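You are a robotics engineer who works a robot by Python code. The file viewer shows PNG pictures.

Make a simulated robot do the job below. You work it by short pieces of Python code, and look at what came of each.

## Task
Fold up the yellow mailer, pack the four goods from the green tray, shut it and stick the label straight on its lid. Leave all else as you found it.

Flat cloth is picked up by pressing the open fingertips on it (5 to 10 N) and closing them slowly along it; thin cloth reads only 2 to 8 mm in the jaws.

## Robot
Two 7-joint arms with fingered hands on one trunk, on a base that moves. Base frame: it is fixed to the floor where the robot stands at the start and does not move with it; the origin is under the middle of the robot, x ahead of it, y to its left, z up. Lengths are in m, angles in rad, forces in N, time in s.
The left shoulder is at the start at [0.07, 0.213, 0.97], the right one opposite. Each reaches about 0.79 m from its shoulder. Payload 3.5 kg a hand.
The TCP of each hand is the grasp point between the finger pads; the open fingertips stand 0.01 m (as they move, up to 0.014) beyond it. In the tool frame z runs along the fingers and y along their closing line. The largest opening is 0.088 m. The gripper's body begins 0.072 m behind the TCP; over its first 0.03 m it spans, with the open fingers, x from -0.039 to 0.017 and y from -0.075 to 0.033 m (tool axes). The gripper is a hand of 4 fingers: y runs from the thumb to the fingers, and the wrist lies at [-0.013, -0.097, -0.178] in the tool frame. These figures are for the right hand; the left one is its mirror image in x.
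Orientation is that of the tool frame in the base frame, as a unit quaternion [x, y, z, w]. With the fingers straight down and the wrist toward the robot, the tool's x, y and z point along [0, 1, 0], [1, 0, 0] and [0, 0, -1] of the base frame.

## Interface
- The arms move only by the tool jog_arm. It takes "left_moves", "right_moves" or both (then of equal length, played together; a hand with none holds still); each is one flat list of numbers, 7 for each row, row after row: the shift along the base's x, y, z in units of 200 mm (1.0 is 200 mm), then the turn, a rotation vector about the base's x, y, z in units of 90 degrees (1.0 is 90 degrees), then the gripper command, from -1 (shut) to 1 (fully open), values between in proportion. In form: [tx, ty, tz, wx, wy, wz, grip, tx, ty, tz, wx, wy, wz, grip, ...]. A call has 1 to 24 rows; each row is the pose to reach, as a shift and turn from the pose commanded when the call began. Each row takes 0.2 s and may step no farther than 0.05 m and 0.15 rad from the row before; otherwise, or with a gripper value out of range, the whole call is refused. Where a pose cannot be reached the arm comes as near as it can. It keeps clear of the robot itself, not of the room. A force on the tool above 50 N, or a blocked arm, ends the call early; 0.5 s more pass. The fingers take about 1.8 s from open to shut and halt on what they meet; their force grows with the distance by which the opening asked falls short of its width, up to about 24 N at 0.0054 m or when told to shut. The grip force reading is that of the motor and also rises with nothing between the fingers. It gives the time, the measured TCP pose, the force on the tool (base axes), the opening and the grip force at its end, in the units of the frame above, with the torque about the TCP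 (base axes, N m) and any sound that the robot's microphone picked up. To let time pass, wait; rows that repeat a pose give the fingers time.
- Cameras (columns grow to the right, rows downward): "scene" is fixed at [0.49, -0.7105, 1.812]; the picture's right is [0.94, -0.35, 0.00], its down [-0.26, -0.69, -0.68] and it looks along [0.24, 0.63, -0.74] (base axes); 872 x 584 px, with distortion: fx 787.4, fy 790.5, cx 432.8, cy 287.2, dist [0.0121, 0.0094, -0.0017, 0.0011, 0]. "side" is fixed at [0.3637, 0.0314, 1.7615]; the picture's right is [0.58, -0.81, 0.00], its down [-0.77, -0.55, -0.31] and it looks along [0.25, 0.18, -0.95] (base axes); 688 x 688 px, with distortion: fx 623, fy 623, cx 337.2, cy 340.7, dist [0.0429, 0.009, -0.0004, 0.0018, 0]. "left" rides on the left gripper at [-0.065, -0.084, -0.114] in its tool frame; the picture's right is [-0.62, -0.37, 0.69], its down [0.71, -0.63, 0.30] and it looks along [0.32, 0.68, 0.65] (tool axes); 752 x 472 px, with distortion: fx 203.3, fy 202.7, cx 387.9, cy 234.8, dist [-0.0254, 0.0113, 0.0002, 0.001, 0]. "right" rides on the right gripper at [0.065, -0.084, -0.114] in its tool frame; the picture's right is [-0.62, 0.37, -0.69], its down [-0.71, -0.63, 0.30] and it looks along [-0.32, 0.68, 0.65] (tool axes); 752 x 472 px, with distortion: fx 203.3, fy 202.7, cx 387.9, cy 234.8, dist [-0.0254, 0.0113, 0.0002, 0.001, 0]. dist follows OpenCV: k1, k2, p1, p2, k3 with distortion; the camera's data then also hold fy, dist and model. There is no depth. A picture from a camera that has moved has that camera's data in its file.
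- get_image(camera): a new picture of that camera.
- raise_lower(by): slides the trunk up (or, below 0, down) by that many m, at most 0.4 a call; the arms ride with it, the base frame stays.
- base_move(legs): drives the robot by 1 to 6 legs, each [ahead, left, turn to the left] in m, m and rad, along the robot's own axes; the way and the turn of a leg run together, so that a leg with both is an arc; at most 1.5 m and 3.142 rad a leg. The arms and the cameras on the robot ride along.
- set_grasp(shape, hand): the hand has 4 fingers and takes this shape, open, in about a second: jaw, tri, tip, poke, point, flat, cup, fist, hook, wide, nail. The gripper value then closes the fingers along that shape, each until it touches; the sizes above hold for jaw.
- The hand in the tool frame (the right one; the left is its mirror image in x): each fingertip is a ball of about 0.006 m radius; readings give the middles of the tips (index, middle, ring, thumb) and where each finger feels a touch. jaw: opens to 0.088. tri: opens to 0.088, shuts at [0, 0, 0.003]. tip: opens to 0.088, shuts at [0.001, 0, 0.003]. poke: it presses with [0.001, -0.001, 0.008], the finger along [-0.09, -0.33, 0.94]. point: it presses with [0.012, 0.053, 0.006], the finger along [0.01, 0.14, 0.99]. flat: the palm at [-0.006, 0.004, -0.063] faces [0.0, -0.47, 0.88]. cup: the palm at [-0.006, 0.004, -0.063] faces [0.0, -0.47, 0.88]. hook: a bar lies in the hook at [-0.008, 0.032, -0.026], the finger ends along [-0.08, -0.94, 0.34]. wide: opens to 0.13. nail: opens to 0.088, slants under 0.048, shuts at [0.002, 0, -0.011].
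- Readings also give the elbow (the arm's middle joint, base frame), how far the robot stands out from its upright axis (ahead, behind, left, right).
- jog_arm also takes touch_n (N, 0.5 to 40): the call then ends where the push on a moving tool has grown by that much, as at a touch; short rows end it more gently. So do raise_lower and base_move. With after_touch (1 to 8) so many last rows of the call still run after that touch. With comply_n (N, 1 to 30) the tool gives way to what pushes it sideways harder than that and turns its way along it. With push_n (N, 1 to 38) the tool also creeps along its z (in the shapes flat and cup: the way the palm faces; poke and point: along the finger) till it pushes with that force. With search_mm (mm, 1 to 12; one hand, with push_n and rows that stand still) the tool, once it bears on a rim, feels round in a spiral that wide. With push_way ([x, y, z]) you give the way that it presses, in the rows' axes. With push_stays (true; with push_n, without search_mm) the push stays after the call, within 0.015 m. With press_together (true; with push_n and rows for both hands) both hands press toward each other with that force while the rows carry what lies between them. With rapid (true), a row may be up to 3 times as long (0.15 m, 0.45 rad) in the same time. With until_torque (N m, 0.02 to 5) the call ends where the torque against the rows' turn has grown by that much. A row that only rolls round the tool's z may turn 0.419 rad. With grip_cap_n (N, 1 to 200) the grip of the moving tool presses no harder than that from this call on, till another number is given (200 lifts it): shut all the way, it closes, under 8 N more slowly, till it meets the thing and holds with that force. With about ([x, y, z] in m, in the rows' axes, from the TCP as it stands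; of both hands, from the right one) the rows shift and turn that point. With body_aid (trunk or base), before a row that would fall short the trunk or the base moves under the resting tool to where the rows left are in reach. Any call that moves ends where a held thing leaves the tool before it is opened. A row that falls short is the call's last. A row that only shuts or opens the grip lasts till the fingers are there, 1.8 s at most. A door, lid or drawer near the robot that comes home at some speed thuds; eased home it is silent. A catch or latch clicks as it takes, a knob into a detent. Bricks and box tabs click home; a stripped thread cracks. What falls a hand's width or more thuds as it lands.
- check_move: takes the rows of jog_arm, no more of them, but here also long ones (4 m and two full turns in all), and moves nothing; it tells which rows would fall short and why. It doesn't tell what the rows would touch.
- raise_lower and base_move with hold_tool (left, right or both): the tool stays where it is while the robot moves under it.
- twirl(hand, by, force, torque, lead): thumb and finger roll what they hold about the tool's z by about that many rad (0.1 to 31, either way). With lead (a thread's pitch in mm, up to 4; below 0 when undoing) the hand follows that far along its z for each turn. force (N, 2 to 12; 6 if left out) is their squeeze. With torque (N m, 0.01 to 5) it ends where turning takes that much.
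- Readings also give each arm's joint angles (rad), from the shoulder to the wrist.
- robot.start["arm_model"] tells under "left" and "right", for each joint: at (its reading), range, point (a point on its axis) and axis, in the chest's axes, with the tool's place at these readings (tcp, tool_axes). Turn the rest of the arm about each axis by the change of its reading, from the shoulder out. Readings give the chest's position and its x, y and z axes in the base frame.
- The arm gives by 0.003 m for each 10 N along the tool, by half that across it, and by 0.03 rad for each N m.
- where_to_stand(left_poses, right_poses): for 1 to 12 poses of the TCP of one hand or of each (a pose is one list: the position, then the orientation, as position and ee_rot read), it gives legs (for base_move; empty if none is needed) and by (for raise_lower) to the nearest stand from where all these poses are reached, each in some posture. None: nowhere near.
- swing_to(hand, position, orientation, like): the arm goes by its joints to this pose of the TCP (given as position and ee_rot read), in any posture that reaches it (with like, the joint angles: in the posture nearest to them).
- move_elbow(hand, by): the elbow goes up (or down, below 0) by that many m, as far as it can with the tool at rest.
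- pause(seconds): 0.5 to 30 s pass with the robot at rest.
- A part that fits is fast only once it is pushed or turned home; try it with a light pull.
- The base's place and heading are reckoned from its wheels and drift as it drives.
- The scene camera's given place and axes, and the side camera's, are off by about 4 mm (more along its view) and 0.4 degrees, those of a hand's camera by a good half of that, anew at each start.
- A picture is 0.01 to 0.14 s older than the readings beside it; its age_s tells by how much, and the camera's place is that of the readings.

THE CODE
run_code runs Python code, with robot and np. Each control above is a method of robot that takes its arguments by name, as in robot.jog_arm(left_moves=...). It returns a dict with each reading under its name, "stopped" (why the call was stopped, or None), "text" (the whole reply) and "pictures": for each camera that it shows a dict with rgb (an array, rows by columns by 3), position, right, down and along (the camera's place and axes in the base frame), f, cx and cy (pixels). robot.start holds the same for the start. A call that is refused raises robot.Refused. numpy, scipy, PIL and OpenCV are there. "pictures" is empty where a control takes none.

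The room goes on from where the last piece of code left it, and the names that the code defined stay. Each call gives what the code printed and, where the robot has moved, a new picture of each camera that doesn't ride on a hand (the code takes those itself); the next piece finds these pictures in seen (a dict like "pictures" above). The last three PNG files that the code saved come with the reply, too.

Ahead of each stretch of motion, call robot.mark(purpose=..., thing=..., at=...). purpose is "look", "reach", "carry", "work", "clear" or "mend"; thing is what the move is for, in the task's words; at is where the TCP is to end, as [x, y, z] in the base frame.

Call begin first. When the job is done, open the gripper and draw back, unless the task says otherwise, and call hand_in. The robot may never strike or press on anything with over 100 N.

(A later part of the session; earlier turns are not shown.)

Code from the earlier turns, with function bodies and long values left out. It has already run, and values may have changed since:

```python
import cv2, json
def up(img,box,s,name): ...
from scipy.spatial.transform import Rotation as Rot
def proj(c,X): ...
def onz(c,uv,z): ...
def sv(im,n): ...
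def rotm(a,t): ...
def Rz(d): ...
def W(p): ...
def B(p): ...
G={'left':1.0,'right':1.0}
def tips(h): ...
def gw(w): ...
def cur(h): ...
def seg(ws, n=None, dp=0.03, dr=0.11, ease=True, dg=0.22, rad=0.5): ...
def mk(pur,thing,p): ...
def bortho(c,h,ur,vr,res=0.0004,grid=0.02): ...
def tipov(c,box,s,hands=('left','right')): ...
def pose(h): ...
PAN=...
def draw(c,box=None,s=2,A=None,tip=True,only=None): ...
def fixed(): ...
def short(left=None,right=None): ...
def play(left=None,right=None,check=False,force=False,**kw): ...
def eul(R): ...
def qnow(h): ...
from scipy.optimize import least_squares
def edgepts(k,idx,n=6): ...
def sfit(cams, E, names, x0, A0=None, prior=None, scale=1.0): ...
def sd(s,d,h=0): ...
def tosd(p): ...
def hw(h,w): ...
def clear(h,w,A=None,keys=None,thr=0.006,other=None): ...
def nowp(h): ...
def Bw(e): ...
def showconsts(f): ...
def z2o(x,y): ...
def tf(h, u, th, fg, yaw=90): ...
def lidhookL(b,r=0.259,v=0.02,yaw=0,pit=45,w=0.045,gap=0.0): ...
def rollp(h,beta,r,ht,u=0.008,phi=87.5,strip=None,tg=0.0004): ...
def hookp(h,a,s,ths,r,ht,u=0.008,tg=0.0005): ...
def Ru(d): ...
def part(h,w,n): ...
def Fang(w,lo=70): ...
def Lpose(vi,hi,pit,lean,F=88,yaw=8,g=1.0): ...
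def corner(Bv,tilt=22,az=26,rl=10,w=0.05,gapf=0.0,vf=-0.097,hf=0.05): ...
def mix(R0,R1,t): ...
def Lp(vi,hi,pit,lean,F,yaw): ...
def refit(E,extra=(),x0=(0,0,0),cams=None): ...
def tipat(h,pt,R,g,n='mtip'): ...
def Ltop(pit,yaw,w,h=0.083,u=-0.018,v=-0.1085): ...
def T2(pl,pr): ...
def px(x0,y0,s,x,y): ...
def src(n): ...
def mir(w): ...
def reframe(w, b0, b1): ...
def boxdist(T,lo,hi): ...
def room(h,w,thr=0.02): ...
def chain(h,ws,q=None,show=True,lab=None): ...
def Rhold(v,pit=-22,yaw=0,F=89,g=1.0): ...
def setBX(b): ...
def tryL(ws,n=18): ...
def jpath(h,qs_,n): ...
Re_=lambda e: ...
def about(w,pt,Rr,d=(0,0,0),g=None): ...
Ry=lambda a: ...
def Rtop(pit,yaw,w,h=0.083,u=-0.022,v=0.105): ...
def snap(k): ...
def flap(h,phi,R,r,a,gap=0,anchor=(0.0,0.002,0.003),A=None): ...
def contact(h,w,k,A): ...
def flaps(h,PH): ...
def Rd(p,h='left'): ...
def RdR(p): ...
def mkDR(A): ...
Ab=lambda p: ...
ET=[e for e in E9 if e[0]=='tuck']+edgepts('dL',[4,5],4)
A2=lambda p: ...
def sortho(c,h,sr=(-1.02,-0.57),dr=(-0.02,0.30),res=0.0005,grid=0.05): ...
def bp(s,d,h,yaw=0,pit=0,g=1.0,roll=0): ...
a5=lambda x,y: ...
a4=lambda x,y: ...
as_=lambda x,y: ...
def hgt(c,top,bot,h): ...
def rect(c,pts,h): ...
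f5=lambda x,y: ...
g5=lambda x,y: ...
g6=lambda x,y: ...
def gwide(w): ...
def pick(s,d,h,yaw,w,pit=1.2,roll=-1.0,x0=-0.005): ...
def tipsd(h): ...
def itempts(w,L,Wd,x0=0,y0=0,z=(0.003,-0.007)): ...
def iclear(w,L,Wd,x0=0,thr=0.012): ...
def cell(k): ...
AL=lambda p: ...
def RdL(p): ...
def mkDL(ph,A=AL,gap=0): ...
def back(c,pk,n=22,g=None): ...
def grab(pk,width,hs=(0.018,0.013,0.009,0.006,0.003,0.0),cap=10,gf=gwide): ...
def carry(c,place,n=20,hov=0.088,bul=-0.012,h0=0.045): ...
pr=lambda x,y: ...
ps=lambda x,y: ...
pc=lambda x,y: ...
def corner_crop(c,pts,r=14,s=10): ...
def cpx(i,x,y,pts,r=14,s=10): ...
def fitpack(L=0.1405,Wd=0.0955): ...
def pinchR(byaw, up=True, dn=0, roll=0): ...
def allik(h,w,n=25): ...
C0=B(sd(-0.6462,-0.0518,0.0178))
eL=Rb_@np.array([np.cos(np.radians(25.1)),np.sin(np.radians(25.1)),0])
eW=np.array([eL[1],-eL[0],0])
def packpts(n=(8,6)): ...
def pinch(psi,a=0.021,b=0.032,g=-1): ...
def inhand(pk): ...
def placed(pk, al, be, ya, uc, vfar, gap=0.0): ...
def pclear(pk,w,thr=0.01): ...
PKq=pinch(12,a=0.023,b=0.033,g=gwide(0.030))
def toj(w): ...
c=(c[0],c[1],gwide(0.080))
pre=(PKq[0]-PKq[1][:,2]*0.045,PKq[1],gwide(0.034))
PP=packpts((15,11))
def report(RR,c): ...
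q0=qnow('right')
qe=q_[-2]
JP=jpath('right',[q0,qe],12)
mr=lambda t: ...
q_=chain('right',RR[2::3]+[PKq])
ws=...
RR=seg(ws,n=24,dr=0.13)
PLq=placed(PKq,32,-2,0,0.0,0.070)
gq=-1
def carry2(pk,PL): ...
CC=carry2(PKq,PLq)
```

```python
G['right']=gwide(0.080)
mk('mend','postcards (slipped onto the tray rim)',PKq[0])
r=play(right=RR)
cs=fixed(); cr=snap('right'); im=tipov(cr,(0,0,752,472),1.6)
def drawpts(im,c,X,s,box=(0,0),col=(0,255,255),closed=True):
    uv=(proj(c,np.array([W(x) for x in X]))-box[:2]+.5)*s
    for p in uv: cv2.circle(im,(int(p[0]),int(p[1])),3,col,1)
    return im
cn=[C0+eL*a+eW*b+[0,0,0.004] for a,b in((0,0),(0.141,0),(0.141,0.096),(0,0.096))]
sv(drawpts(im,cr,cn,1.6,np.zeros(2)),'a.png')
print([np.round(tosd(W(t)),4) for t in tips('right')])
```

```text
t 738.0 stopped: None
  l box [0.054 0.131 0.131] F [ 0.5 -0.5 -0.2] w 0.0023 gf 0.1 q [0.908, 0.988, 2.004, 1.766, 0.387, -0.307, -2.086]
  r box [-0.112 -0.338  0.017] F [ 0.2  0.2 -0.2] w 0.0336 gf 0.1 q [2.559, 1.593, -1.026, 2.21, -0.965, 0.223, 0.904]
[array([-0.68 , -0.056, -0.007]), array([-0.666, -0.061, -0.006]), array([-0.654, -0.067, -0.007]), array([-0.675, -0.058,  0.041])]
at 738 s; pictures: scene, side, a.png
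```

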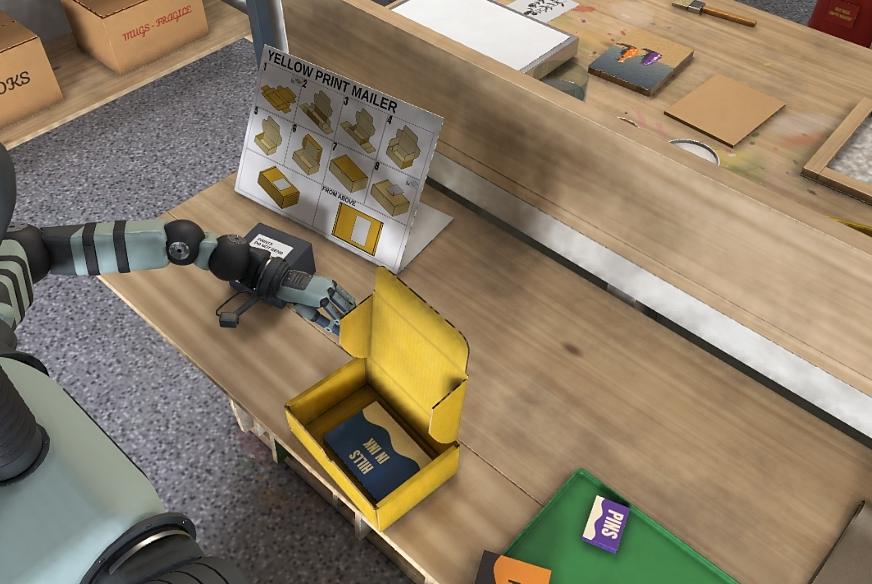

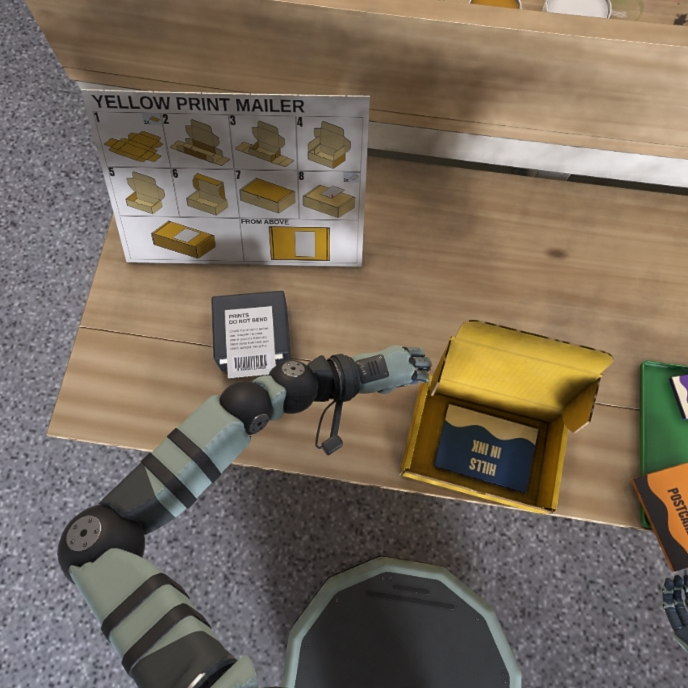

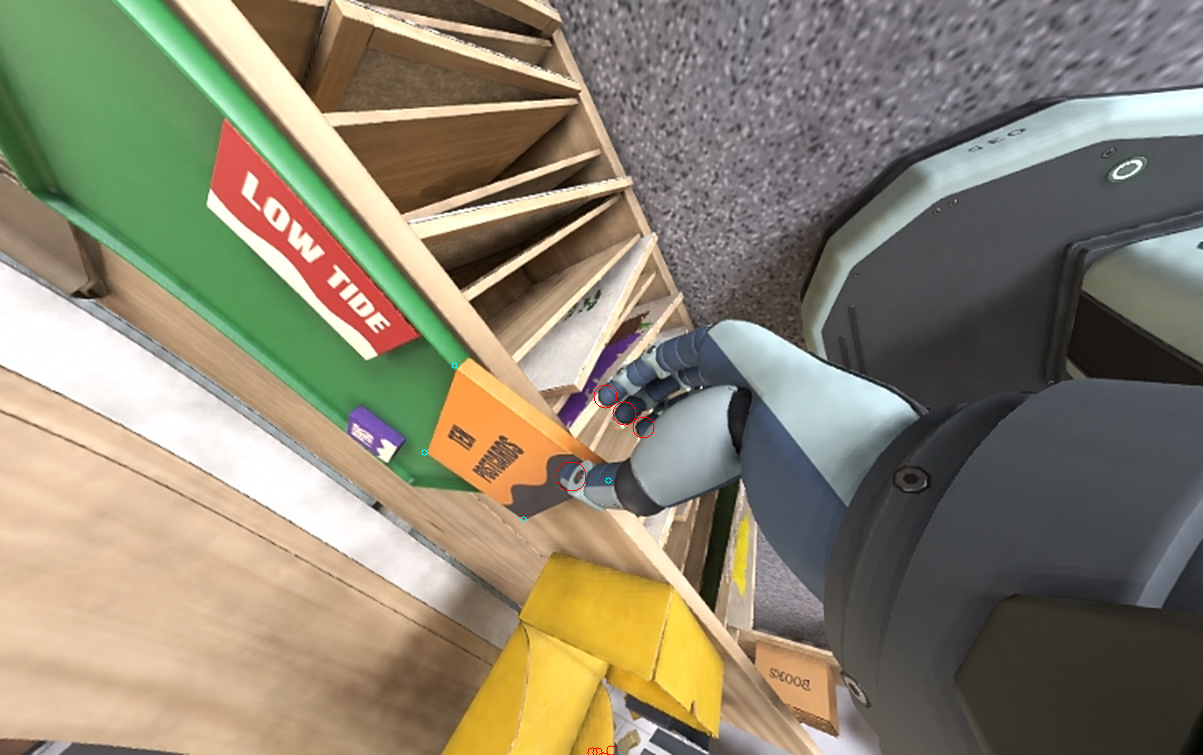

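```python
c=cur('right'); t_=(PKq[0],PKq[1],gwide(0.028))
r=play(right=seg([c,t_],n=7),touch_n=2.5)
print([np.round(tosd(W(t)),4) for t in tips('right')])
if not r['stopped']:
    r=play(right=[(t_[0],t_[1],-1)]*5,grip_cap_n=18,start={'right':t_})
    print([np.round(tosd(W(t)),4) for t in tips('right')])
cr=snap('right'); sv(drawpts(tipov(cr,(200,150,500,380),4),cr,cn,4,np.array([200,150])),'a.png')
```

```text
t 740.2 stopped: None
  l box [0.054 0.132 0.131] F [-0.5 -0.5 -0.1] w 0.0023 gf 0.0 q [0.906, 0.988, 2.004, 1.768, 0.387, -0.307, -2.086]
  r box [-0.069 -0.323  0.019] F [ 0.4  0.5 -0.1] w 0.028 gf 0.0 q [2.655, 1.62, -0.918, 2.197, -0.78, 0.309, 0.972]
[array([-0.67 , -0.013, -0.002]), array([-0.656, -0.015, -0.001]), array([-0.644, -0.021, -0.002]), array([-0.666, -0.013,  0.041])]
t 742.4 stopped: None
  l box [0.054 0.132 0.131] F [-0.   0.5  0.6] w 0.0023 gf 0.0 q [0.906, 0.988, 2.004, 1.766, 0.387, -0.307, -2.086]
  r box [-0.069 -0.324  0.019] F [ 0.8 -0.1  1.5] w 0.001 gf 18.3 q [2.656, 1.621, -0.916, 2.197, -0.778, 0.312, 0.969]
  | left_mean force: [-0.17, 0.0, -0.04]
  | right_mean force: [0.12, -0.04, 0.29]
  | right_touch: [[0.0009, 0.003, 0.0035], [-0.0082, 0.0033, 0.0026], [-0.0231, 0.0017, 0.0014], [0.0005, -0.0057, 0.0028]]
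[array([-0.666, -0.013,  0.013]), array([-0.656, -0.015,  0.013]), array([-0.642, -0.02 ,  0.013]), array([-0.665, -0.013,  0.03 ])]
at 742 s; pictures: scene, side, a.png
```

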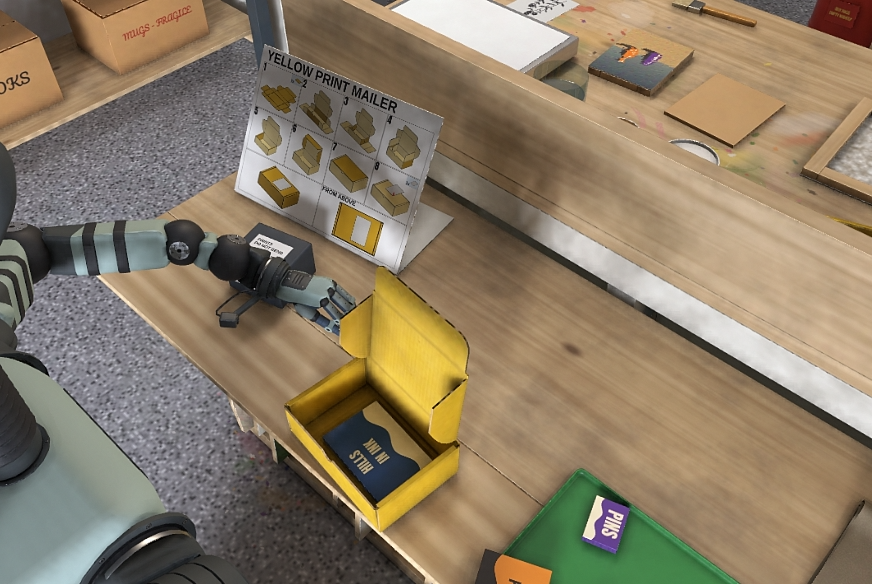

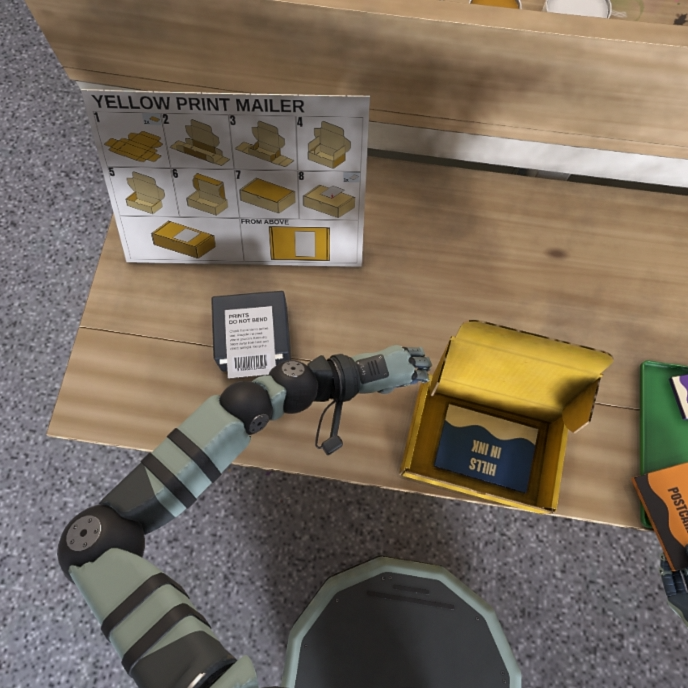

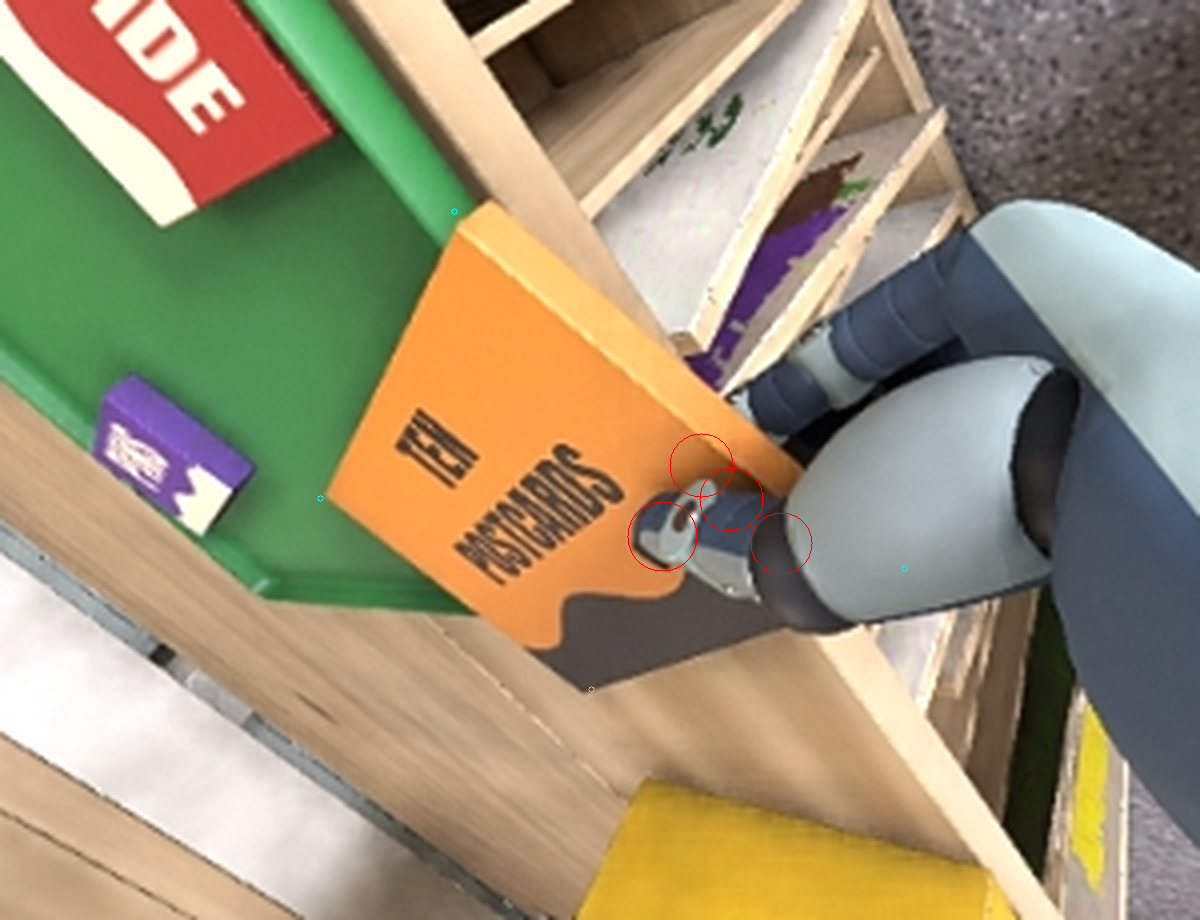

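```python
CC=carry2(PKq,PLq)
mk('carry','postcards (one of the four goods)',PLq[0])
up1=seg([(PKq[0],PKq[1],-1),CC[2],CC[4]],n=7)
r=play(right=up1,start={'right':(PKq[0],PKq[1],-1)})
cr=snap('right'); c=cur('right')
Qh=(np.array(cn)-PKq[0])@PKq[1]
sv(drawpts(tipov(cr,(200,150,500,380),4),cr,c[0]+Qh@c[1].T,4,np.array([200,150])),'a.png')
```

```text
t 744.1 stopped: None
  l box [0.054 0.132 0.131] F [0.3 0.3 0.1] w 0.0023 gf 0.0 q [0.906, 0.988, 2.005, 1.768, 0.387, -0.307, -2.086]
  r box [-0.07 -0.31  0.07] F [ 0.4  0.4 -0.9] w 0.0003 gf 18.1 q [2.634, 1.337, -0.93, 2.335, -0.791, 0.236, 1.042]
  | right_touch: [[0.0043, 0.0038, 0.0036], [-0.0078, 0.002, 0.0028], [-0.0231, -0.0016, -0.0006], [0.0008, -0.0048, 0.0034]]
at 744 s; pictures: scene, side, a.png
```

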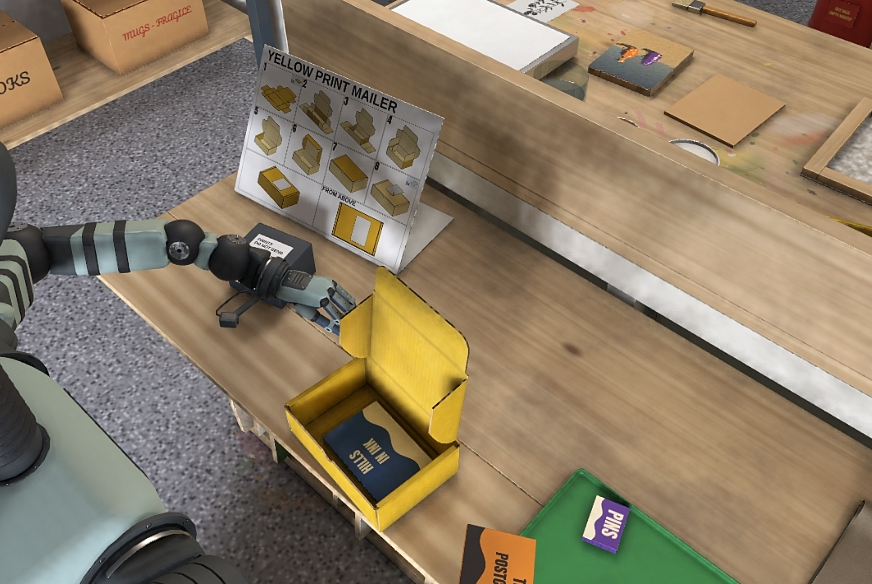

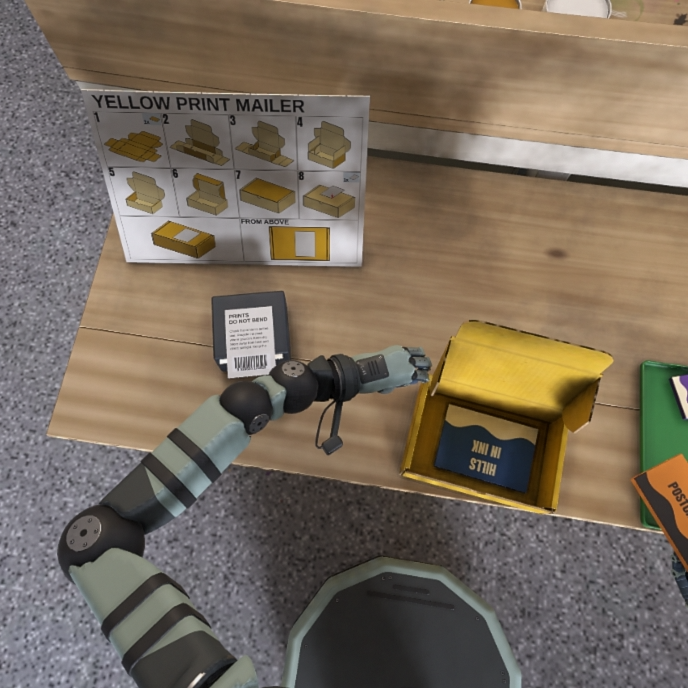

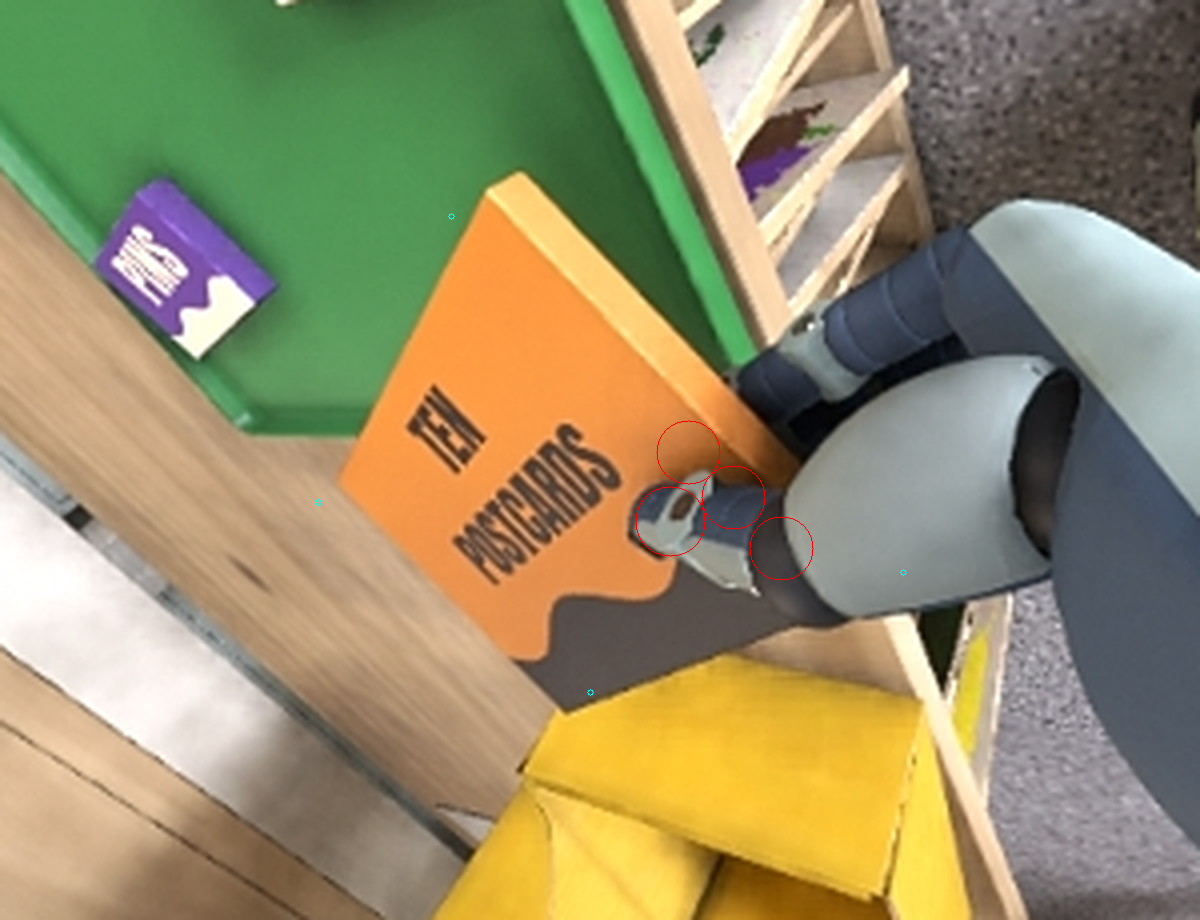

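```python
def packQ(L=0.141,Wd=0.096,t=0.0082): return {'nr':[0,-Wd,t/2],'nrb':[0,-Wd,-t/2],'fr':[L,-Wd,t/2],'fl':[L,0,t/2],'nl':[0,0,t/2]}
Rp0=np.array([eL,-eW,[0,0,1]]).T     # pack frame: x along, y left, z up
Rh0=PKq[1].T@Rp0; th0=PKq[1].T@(C0-PKq[0])
def fith(obs,Rh,th):
    p,R=pose('right'); Q=packQ()
    def f(x):
        Rr=Rot.from_rotvec(x[3:]).as_matrix()
        return np.concatenate([(proj(cam,p+R@(Rr@(Rh@np.array(Q[k])+th)+x[:3]))[0]-uv) for cam,k,uv in obs]+[x[:3]/0.002])
    s=least_squares(f,np.zeros(6),x_scale=0.01); print(s.x[:3].round(4),np.degrees(s.x[3:]).round(1),np.abs(s.fun).max().round(2))
    Rr=Rot.from_rotvec(s.x[3:]).as_matrix(); return Rr@Rh,Rr@th+s.x[:3]
p4=lambda x,y:px(200,150,4,x,y)
Rh,th_=fith([(cr,'nr',p4(486,190)),(cr,'nrb',p4(522,172)),(cr,'fr',p4(337,483)),(cr,'fl',p4(566,714))],Rh0,th0)
GR=np.array([[a,-b,z] for a in np.linspace(0,0.141,8) for b in np.linspace(0,0.096,6) for z in(-0.004,0.004)])
def inhand(pk=None): return GR@Rh.T+th_
def placed(pk,al,be,ya,uc,vfar,gap=0.0):
    R=Rz(90+ya)@rotm([0,1,0],np.radians(al))@rotm([1,0,0],np.radians(-be))@Rh.T; Q=inhand()@R.T
    return (np.array([uc-Q[:,0].mean(),vfar-Q[:,1].max(),0.0145+gap-Q[:,2].min()]),R,gw(0.008))
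for al,be,ya,uc in((32,0,0,0.0),(34,0,0,0.0),(32,-4,0,0.0),(30,-4,0,0.0)):
    w=placed(PKq,al,be,ya,uc,0.070); print('  ',al,be,ya,w[0].round(3),clear('right',w,thr=0.025),pclear(PKq,w,0.02))
```

```text
[-0.    -0.001  0.002] [-1.4  0.2  9.6] 0.77
   32 0 0 [-0.015 -0.034  0.08 ] ['F:rmcp 20', 'eFR:rmcp 11', 'oR:mmcp 10', 'tR:rmcp 6', 'iR:rmcp 6'] []
   34 0 0 [-0.015 -0.032  0.084] ['F:rmcp 23', 'eFR:rmcp 17', 'oR:rmcp 15', 'tR:rmcp 12', 'iR:rmcp 12'] []
   32 -4 0 [-0.015 -0.035  0.084] ['F:rmcp 21', 'eFR:mpr2 15', 'oR:mmcp 13', 'tR:mpr2 10', 'iR:mpr2 10'] []
   30 -4 0 [-0.015 -0.037  0.081] ['F:rmcp 18', 'eFR:mmcp 9', 'oR:mmcp 8', 'tR:mmcp 5', 'iR:mmcp 5'] []
at 744 s; pictures: none, as the robot has not moved
```

```python
PLq=placed(PKq,35,0,0,0.0,0.063); print(PLq[0],clear('right',PLq,thr=0.02))
c=cur('right'); c=(c[0],c[1],-1)
def wq(al,ya,p): return (np.array(p),placed(PKq,al,0,ya,0,0)[1],-1)
ws=[c,wq(3,-35,[-0.075,-0.28,0.108]),wq(7,-5,[-0.064,-0.16,0.128]),wq(14,0,[-0.050,-0.068,0.132]),wq(26,0,[PLq[0][0],PLq[0][1]-0.006,0.118]),(PLq[0]+[0,0,0.012],PLq[1],-1)]
CC=seg(ws,n=22)
for i,w in enumerate(CC):
    a_,b_=clear('right',(w[0],w[1],gw(0.008)),thr=0.018,other=nowp('left')),pclear(PKq,w,0.018)
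    if a_ or b_: print(i,w[0].round(3),a_,b_)
s_=short(right=CC+[PLq]); print(s_)
if not s_:
    r=play(right=CC)
    cr=snap('right'); cl=snap('left'); c=cur('right')
    Q=np.array([Rh@np.array(v)+th_ for v in packQ().values()])
    sv(drawpts(draw(cr,s=1.6),cr,c[0]+Q@c[1].T,1.6,np.zeros(2)),'a.png'); sv(drawpts(draw(cl,s=1.6),cl,c[0]+Q@c[1].T,1.6,np.zeros(2)),'b.png')
```

```text
[-0.015 -0.038  0.085] ['eFR:mpr2 15', 'oR:rmcp 14', 'tR:mpr2 10', 'iR:mpr2 10']
9 [-0.067 -0.197  0.122] [] ['pack-dR 15']
15 [-0.046 -0.067  0.13 ] [] ['pack-dR 17']
16 [-0.034 -0.057  0.126] [] ['pack-F 16']
None
t 749.0 stopped: None
  l box [0.053 0.132 0.131] F [-0.5 -0.4 -0.3] w 0.0023 gf 0.1 q [0.909, 0.993, 2.007, 1.778, 0.389, -0.302, -2.08]
  r box [-0.014 -0.036  0.098] F [ 0.2 -0.2 -0.5] w 0.0002 gf 17.9 q [2.271, 0.14, 0.368, 2.253, 0.122, 0.284, 1.819]
  | right_touch: [[0.0111, 0.0013, 0.004], [-0.0102, 0.0026, 0.0042], [-0.0233, 0.0018, -0.0001], [0.0007, -0.0067, 0.0025]]
at 749 s; pictures: scene, side, a.png, b.png
```

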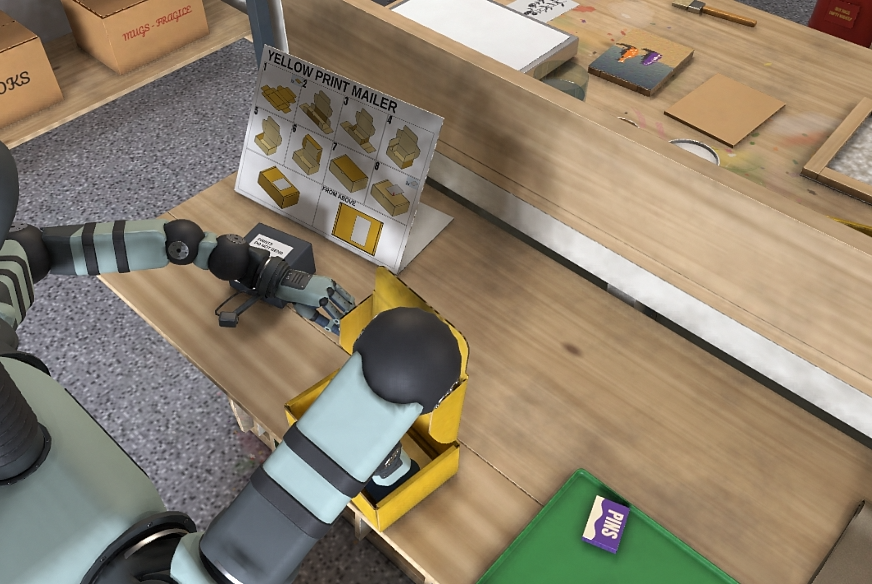

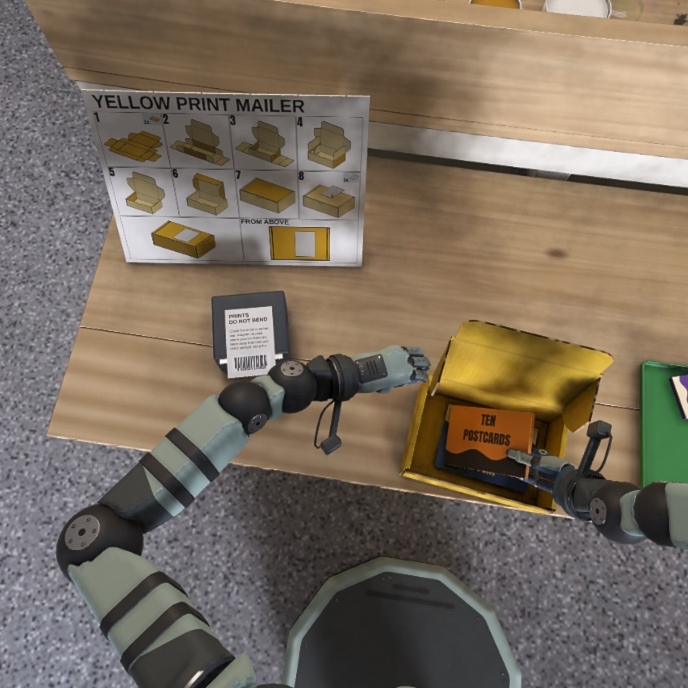

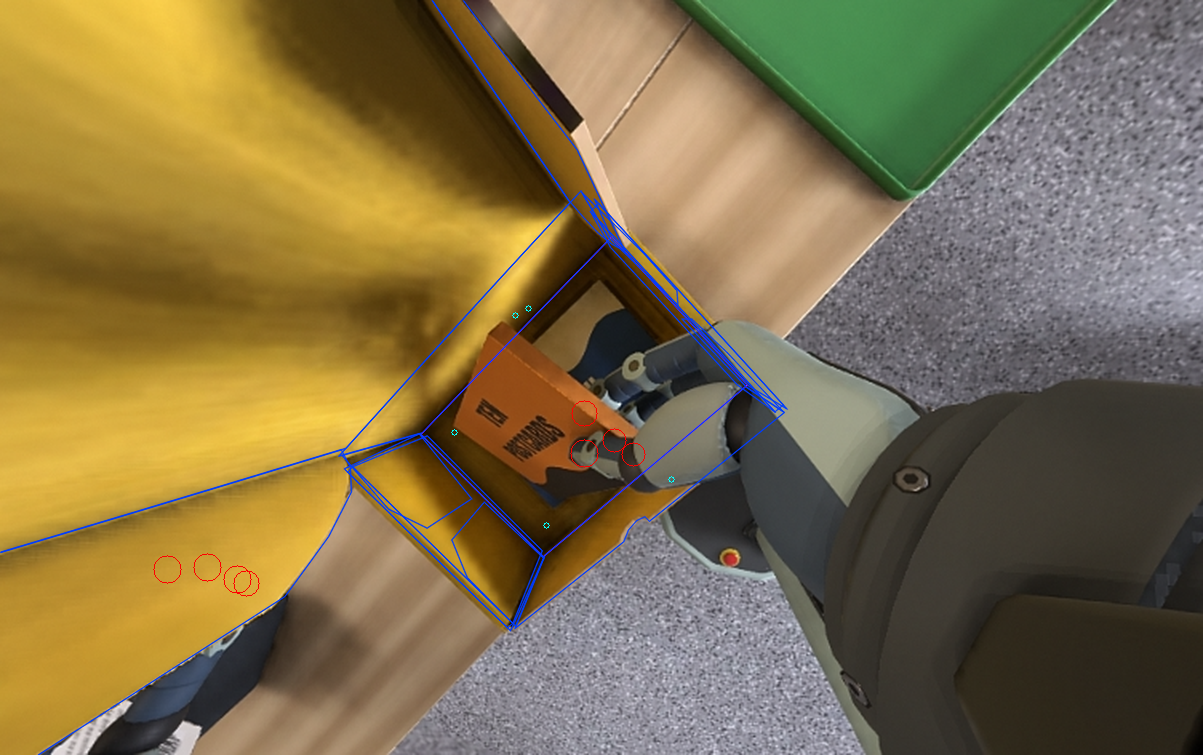

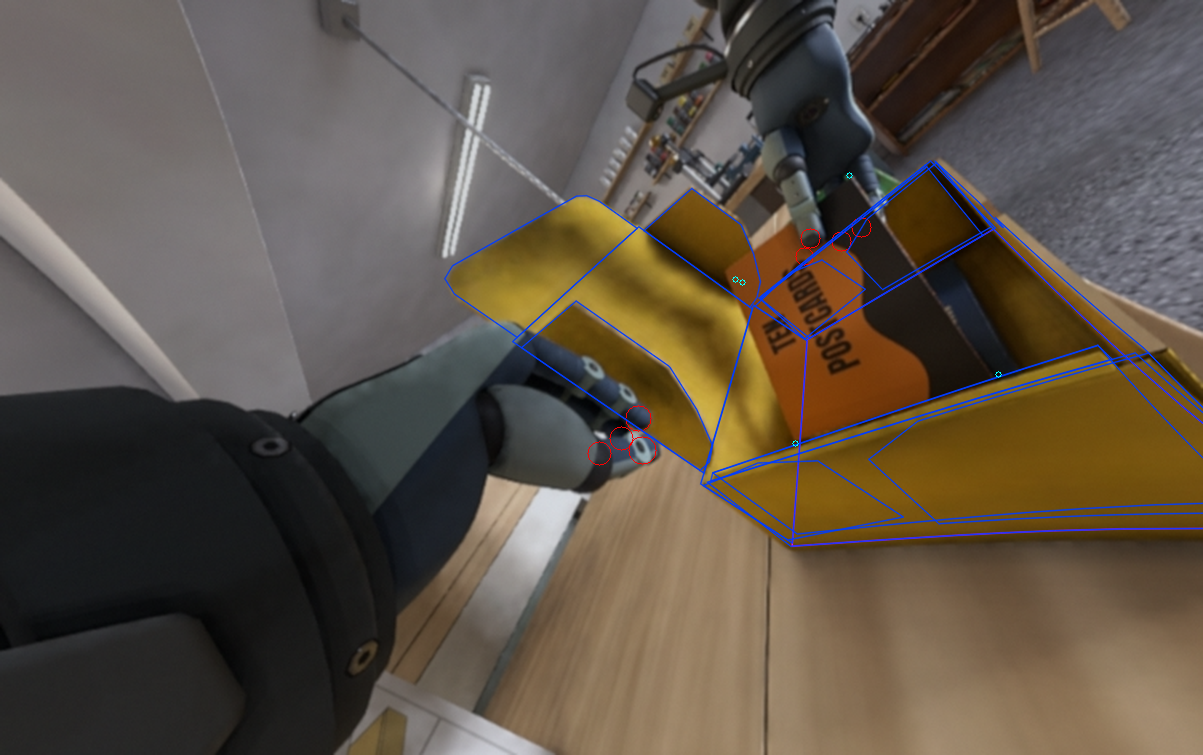

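```python
cs=fixed(); up(cr['rgb'],(260,180,420,340),6,'a.png'); up(cs['side']['rgb'],(425,390,565,500),7,'b.png')
```

```text
at 749 s; pictures: a.png, b.png
```

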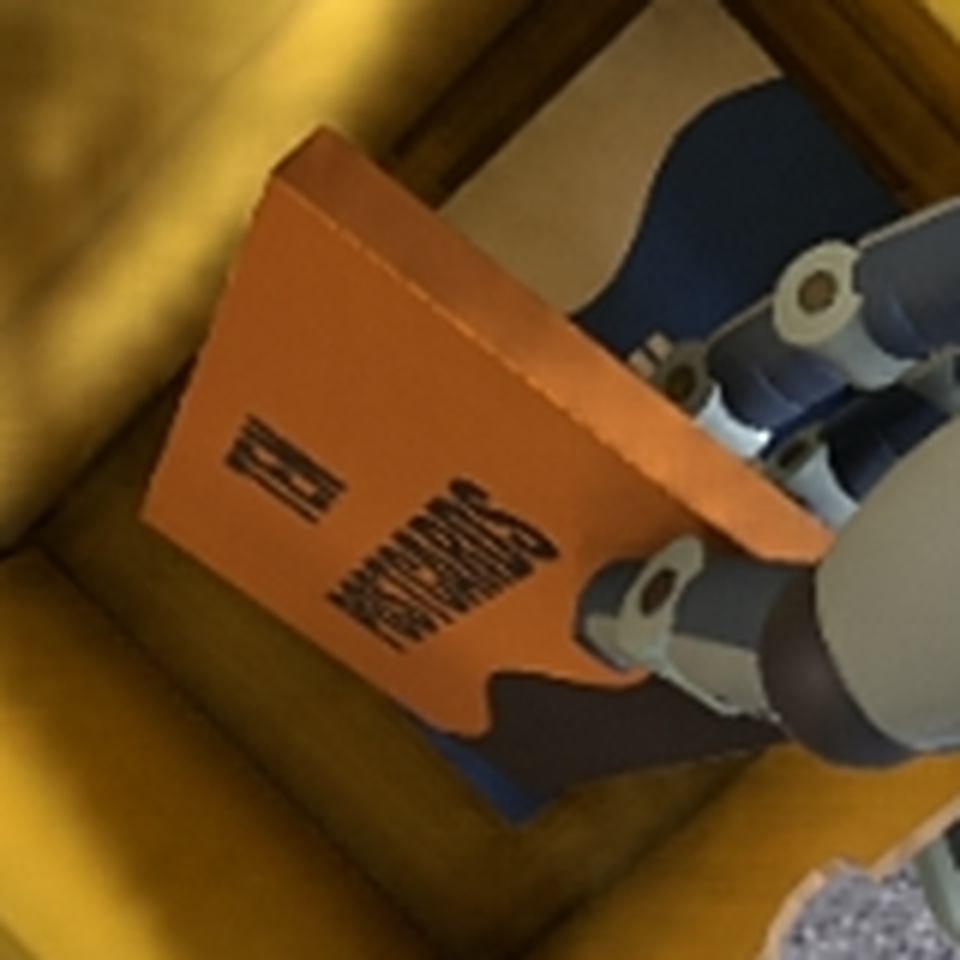

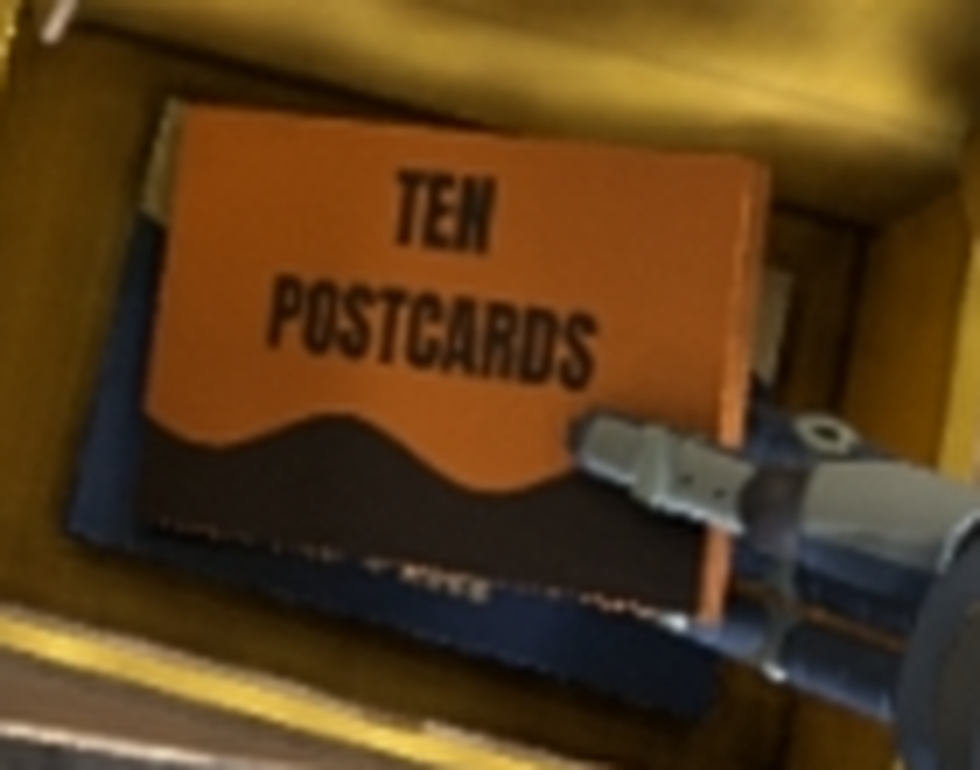

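```python
p6=lambda x,y:px(260,180,6,x,y); p7=lambda x,y:px(425,390,7,x,y)
Rh,th_=fith([(cr,'nr',p6(273,172)),(cr,'nrb',p6(324,124)),(cr,'fr',p6(140,517)),(cr,'fl',p6(547,796)),(cs['side'],'fr',p7(185,103)),(cs['side'],'nr',p7(750,157)),(cs['side'],'nl',p7(698,620)),(cs['side'],'fl',p7(132,522))],Rh,th_)
c=cur('right')
for k,v in packQ().items(): print(k,(c[0]+c[1]@(Rh@np.array(v)+th_)).round(4))
X=c[0]+inhand()@c[1].T; print(X[:,2].min(), X[X[:,2].argsort()[:6]].round(4))
print('booklet',[B(onz(cs['side'],p7(*q),0.7382+0.014)).round(4) for q in((68,535),(170,98),(790,272),(712,705))])
```

```text
[ 0.001 -0.001  0.   ] [ -5.1  -0.1 -12. ] 1.13
nr [ 0.047 -0.042  0.126]
nrb [ 0.049 -0.047  0.12 ]
fr [0.051 0.062 0.032]
fl [-0.043  0.053  0.017]
nl [-0.047 -0.052  0.112]
0.010908489072851413 [[-0.041  0.047  0.011]
 [-0.022  0.049  0.014]
 [-0.043  0.052  0.017]
 [-0.004  0.051  0.017]
 [-0.024  0.054  0.02 ]
 [ 0.015  0.053  0.02 ]]
booklet [array([-0.049,  0.065,  0.014]), array([0.056, 0.063, 0.014]), array([ 0.054, -0.083,  0.014]), array([-0.048, -0.082,  0.014])]
at 749 s; pictures: none, as the robot has not moved
```

```python
c=cur('right'); R=PLq[1]; p1=np.array([-0.014,-0.038,0.086])
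for w_ in(0.008,0.034): print(clear('right',(p1,R,gw(w_)),thr=0.015))
mk('carry','postcards (one of the four goods)',p1)
r=play(right=seg([(c[0],c[1],-1),(p1,R,-1)],n=3)+[(p1,R,gwide(0.034))])
mk('clear','postcards (one of the four goods)',p1+[0,-0.04,0.03])
dz=np.array([0,-np.cos(np.radians(33)),np.sin(np.radians(33))]); g=gwide(0.034)
out=[(p1+dz*t,R,g) for t in(0.012,0.03,0.045)]
print([clear('right',toj(w),thr=0.012) for w in out])
r=play(right=out)
cs=fixed(); cr=snap('right'); sv(draw(cr,s=1.6),'a.png'); sv(bortho(cs['side'],0.022,(-0.1,0.1),(-0.14,0.14),res=0.0003),'b.png')
```

```text
['oR:mpr2 14', 'tR:mpr2 10', 'iR:mpr2 10']
['eFR:mpr2 14', 'oR:mpr2 13', 'tR:mpr2 9', 'iR:mpr2 9']
t 752.2 stopped: None
  l box [0.053 0.132 0.131] F [ 0.4  0.5 -1. ] w 0.0023 gf 0.0 q [0.909, 0.993, 2.007, 1.778, 0.389, -0.302, -2.08]
  r box [-0.015 -0.039  0.086] F [ 0.   0.  -0.4] w 0.0336 gf 0.1 q [2.232, 0.134, 0.358, 2.243, 0.119, 0.318, 1.803]
  | right_touch: [[0.0064, 0.0187, 0.0027], -, -, -]
[['eFR:mpr1 10', 'oR:mpr1 9', 'tR:mpr1 5', 'iR:mpr1 5'], ['eFR:mpip 8', 'oR:mpip 4', 'tR:mpip 2', 'iR:mpip 2'], ['oR:mmid 10', 'tR:mdip 9', 'iR:mdip 9']]
t 753.3 stopped: None
  l box [0.053 0.131 0.131] F [-0.7 -0.9  0.1] w 0.0023 gf 0.0 q [0.909, 0.993, 2.007, 1.777, 0.389, -0.304, -2.08]
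  r box [-0.013 -0.077  0.109] F [-0.1 -0.3 -0.5] w 0.0332 gf 0.0 q [2.339, 0.258, 0.271, 2.311, 0.087, 0.253, 1.693]
at 753 s; pictures: scene, side, a.png, b.png
```

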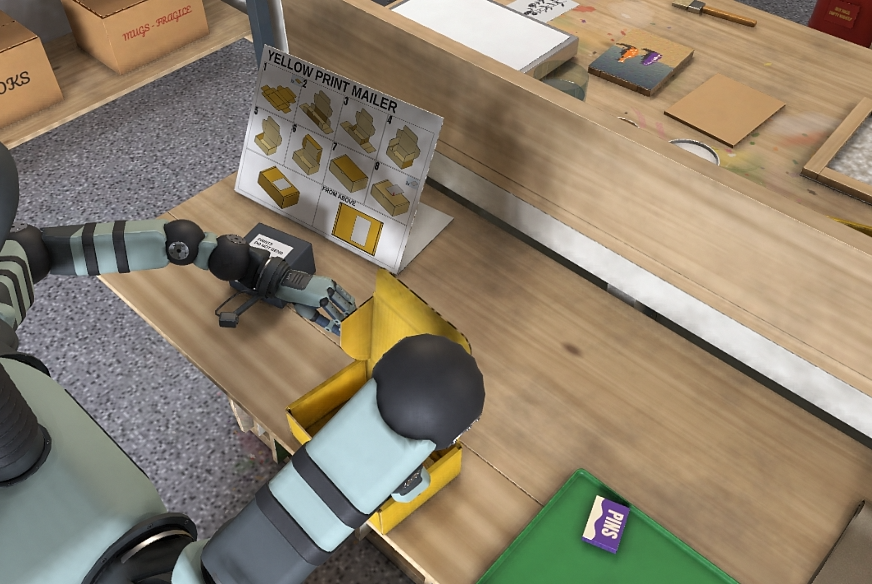

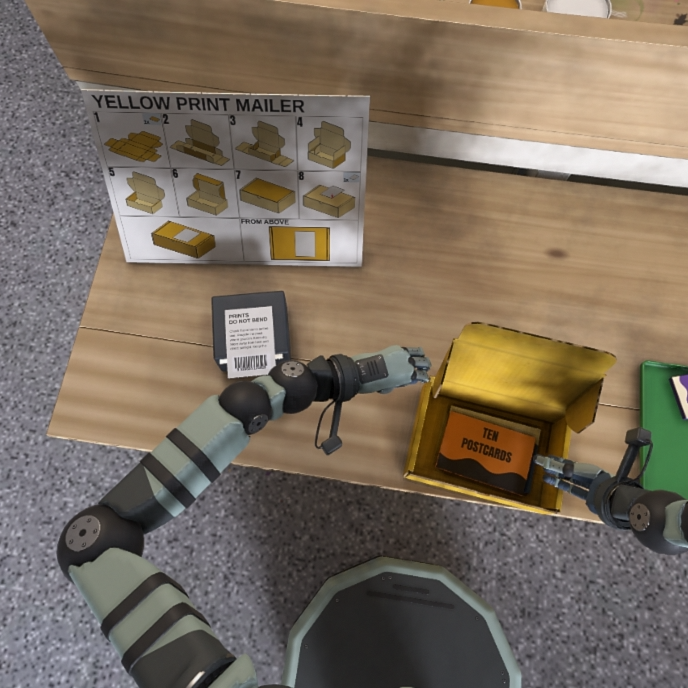

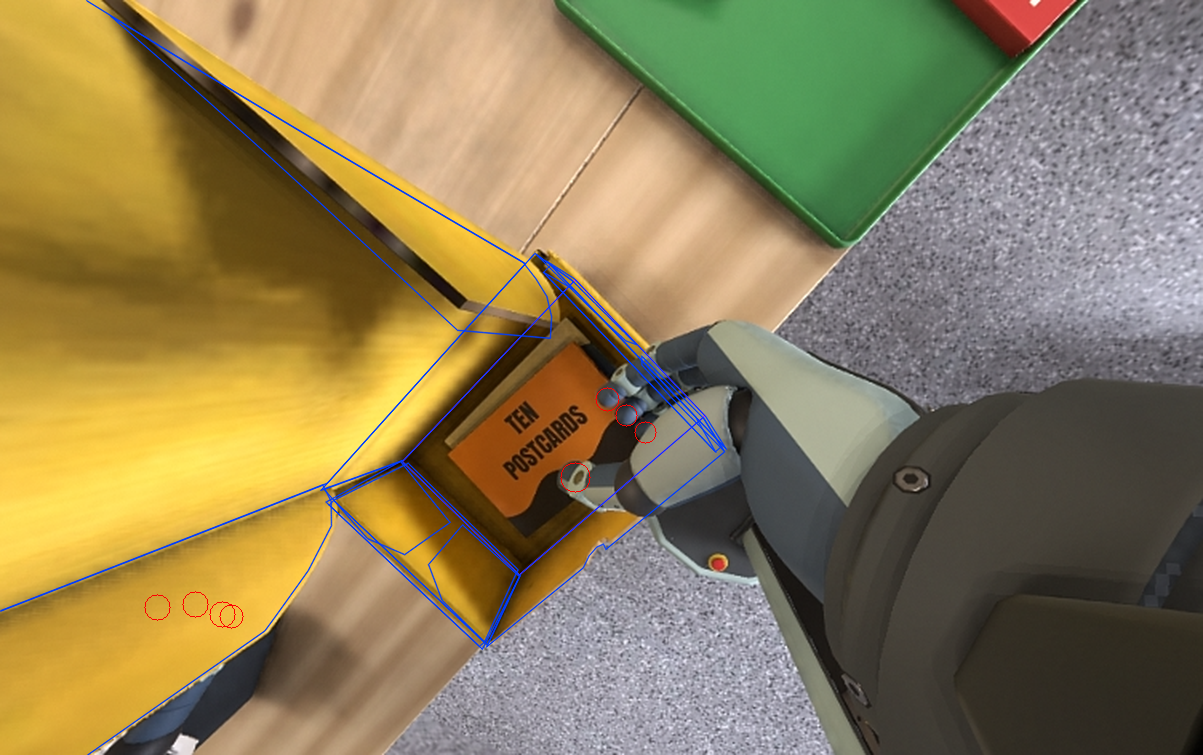

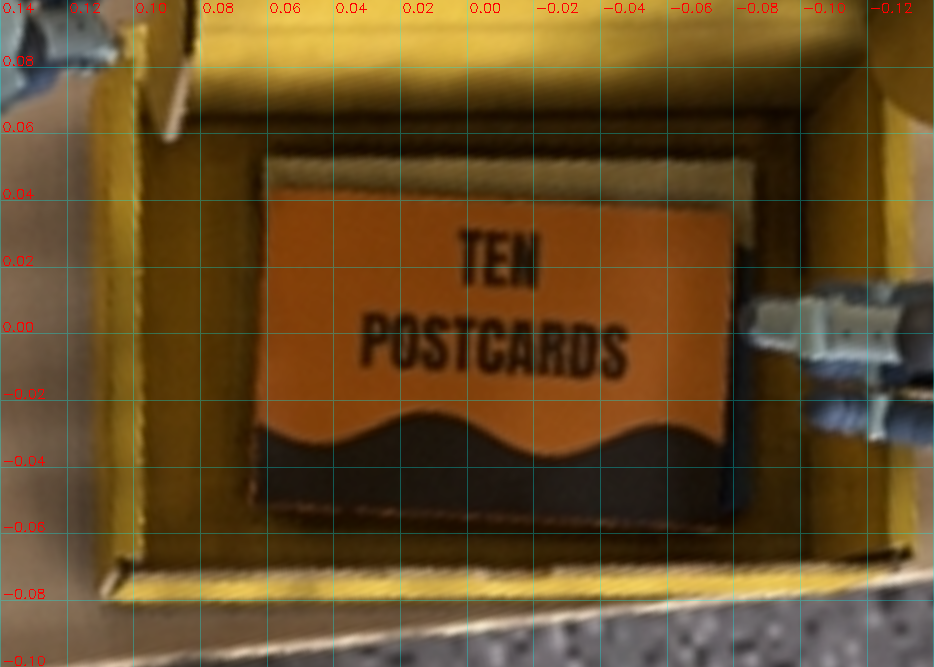

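```python
print(PAN['tuck'][3],PAN['F'][3],PAN['dR'][3])
EB=edgepts('tuck',range(len(PAN['tuck'][3])-1),3)
x,mdl=sfit([cs['scene'],cs['side']],ET,['x','y','yaw','dL'],[0,-3,0,89])
sv(draw(cs['side'],(380,300,640,530),3.5),'a.png'); sv(draw(cs['scene'],(260,240,500,540),3.2),'b.png')
sv(sortho(cr,0.015,sr=(-0.90,-0.58),dr=(-0.03,0.20),res=0.0003,grid=0.02),'c.png')
```

```text
[(0.2865, 0.0975), (0.333, 0.0975), (0.345, 0.092), (0.35, 0.08), (0.35, -0.08), (0.345, -0.092), (0.333, -0.0975), (0.2865, -0.0975)] [(-0.074, 0.11), (-0.142, 0.11), (-0.142, 0.0105), (-0.134, 0.007), (-0.131, 0), (-0.134, -0.007), (-0.142, -0.0105), (-0.142, -0.11), (-0.074, -0.11)] [(0.1455, -0.102), (0.148, -0.115), (0.157, -0.13), (0.18, -0.147), (0.206, -0.161), (0.26, -0.161), (0.28, -0.102)]
{'x': -0.5, 'y': -2.4, 'yaw': 0.3, 'dL': 87.7} inl 0.63
at 753 s; pictures: a.png, b.png, c.png
```

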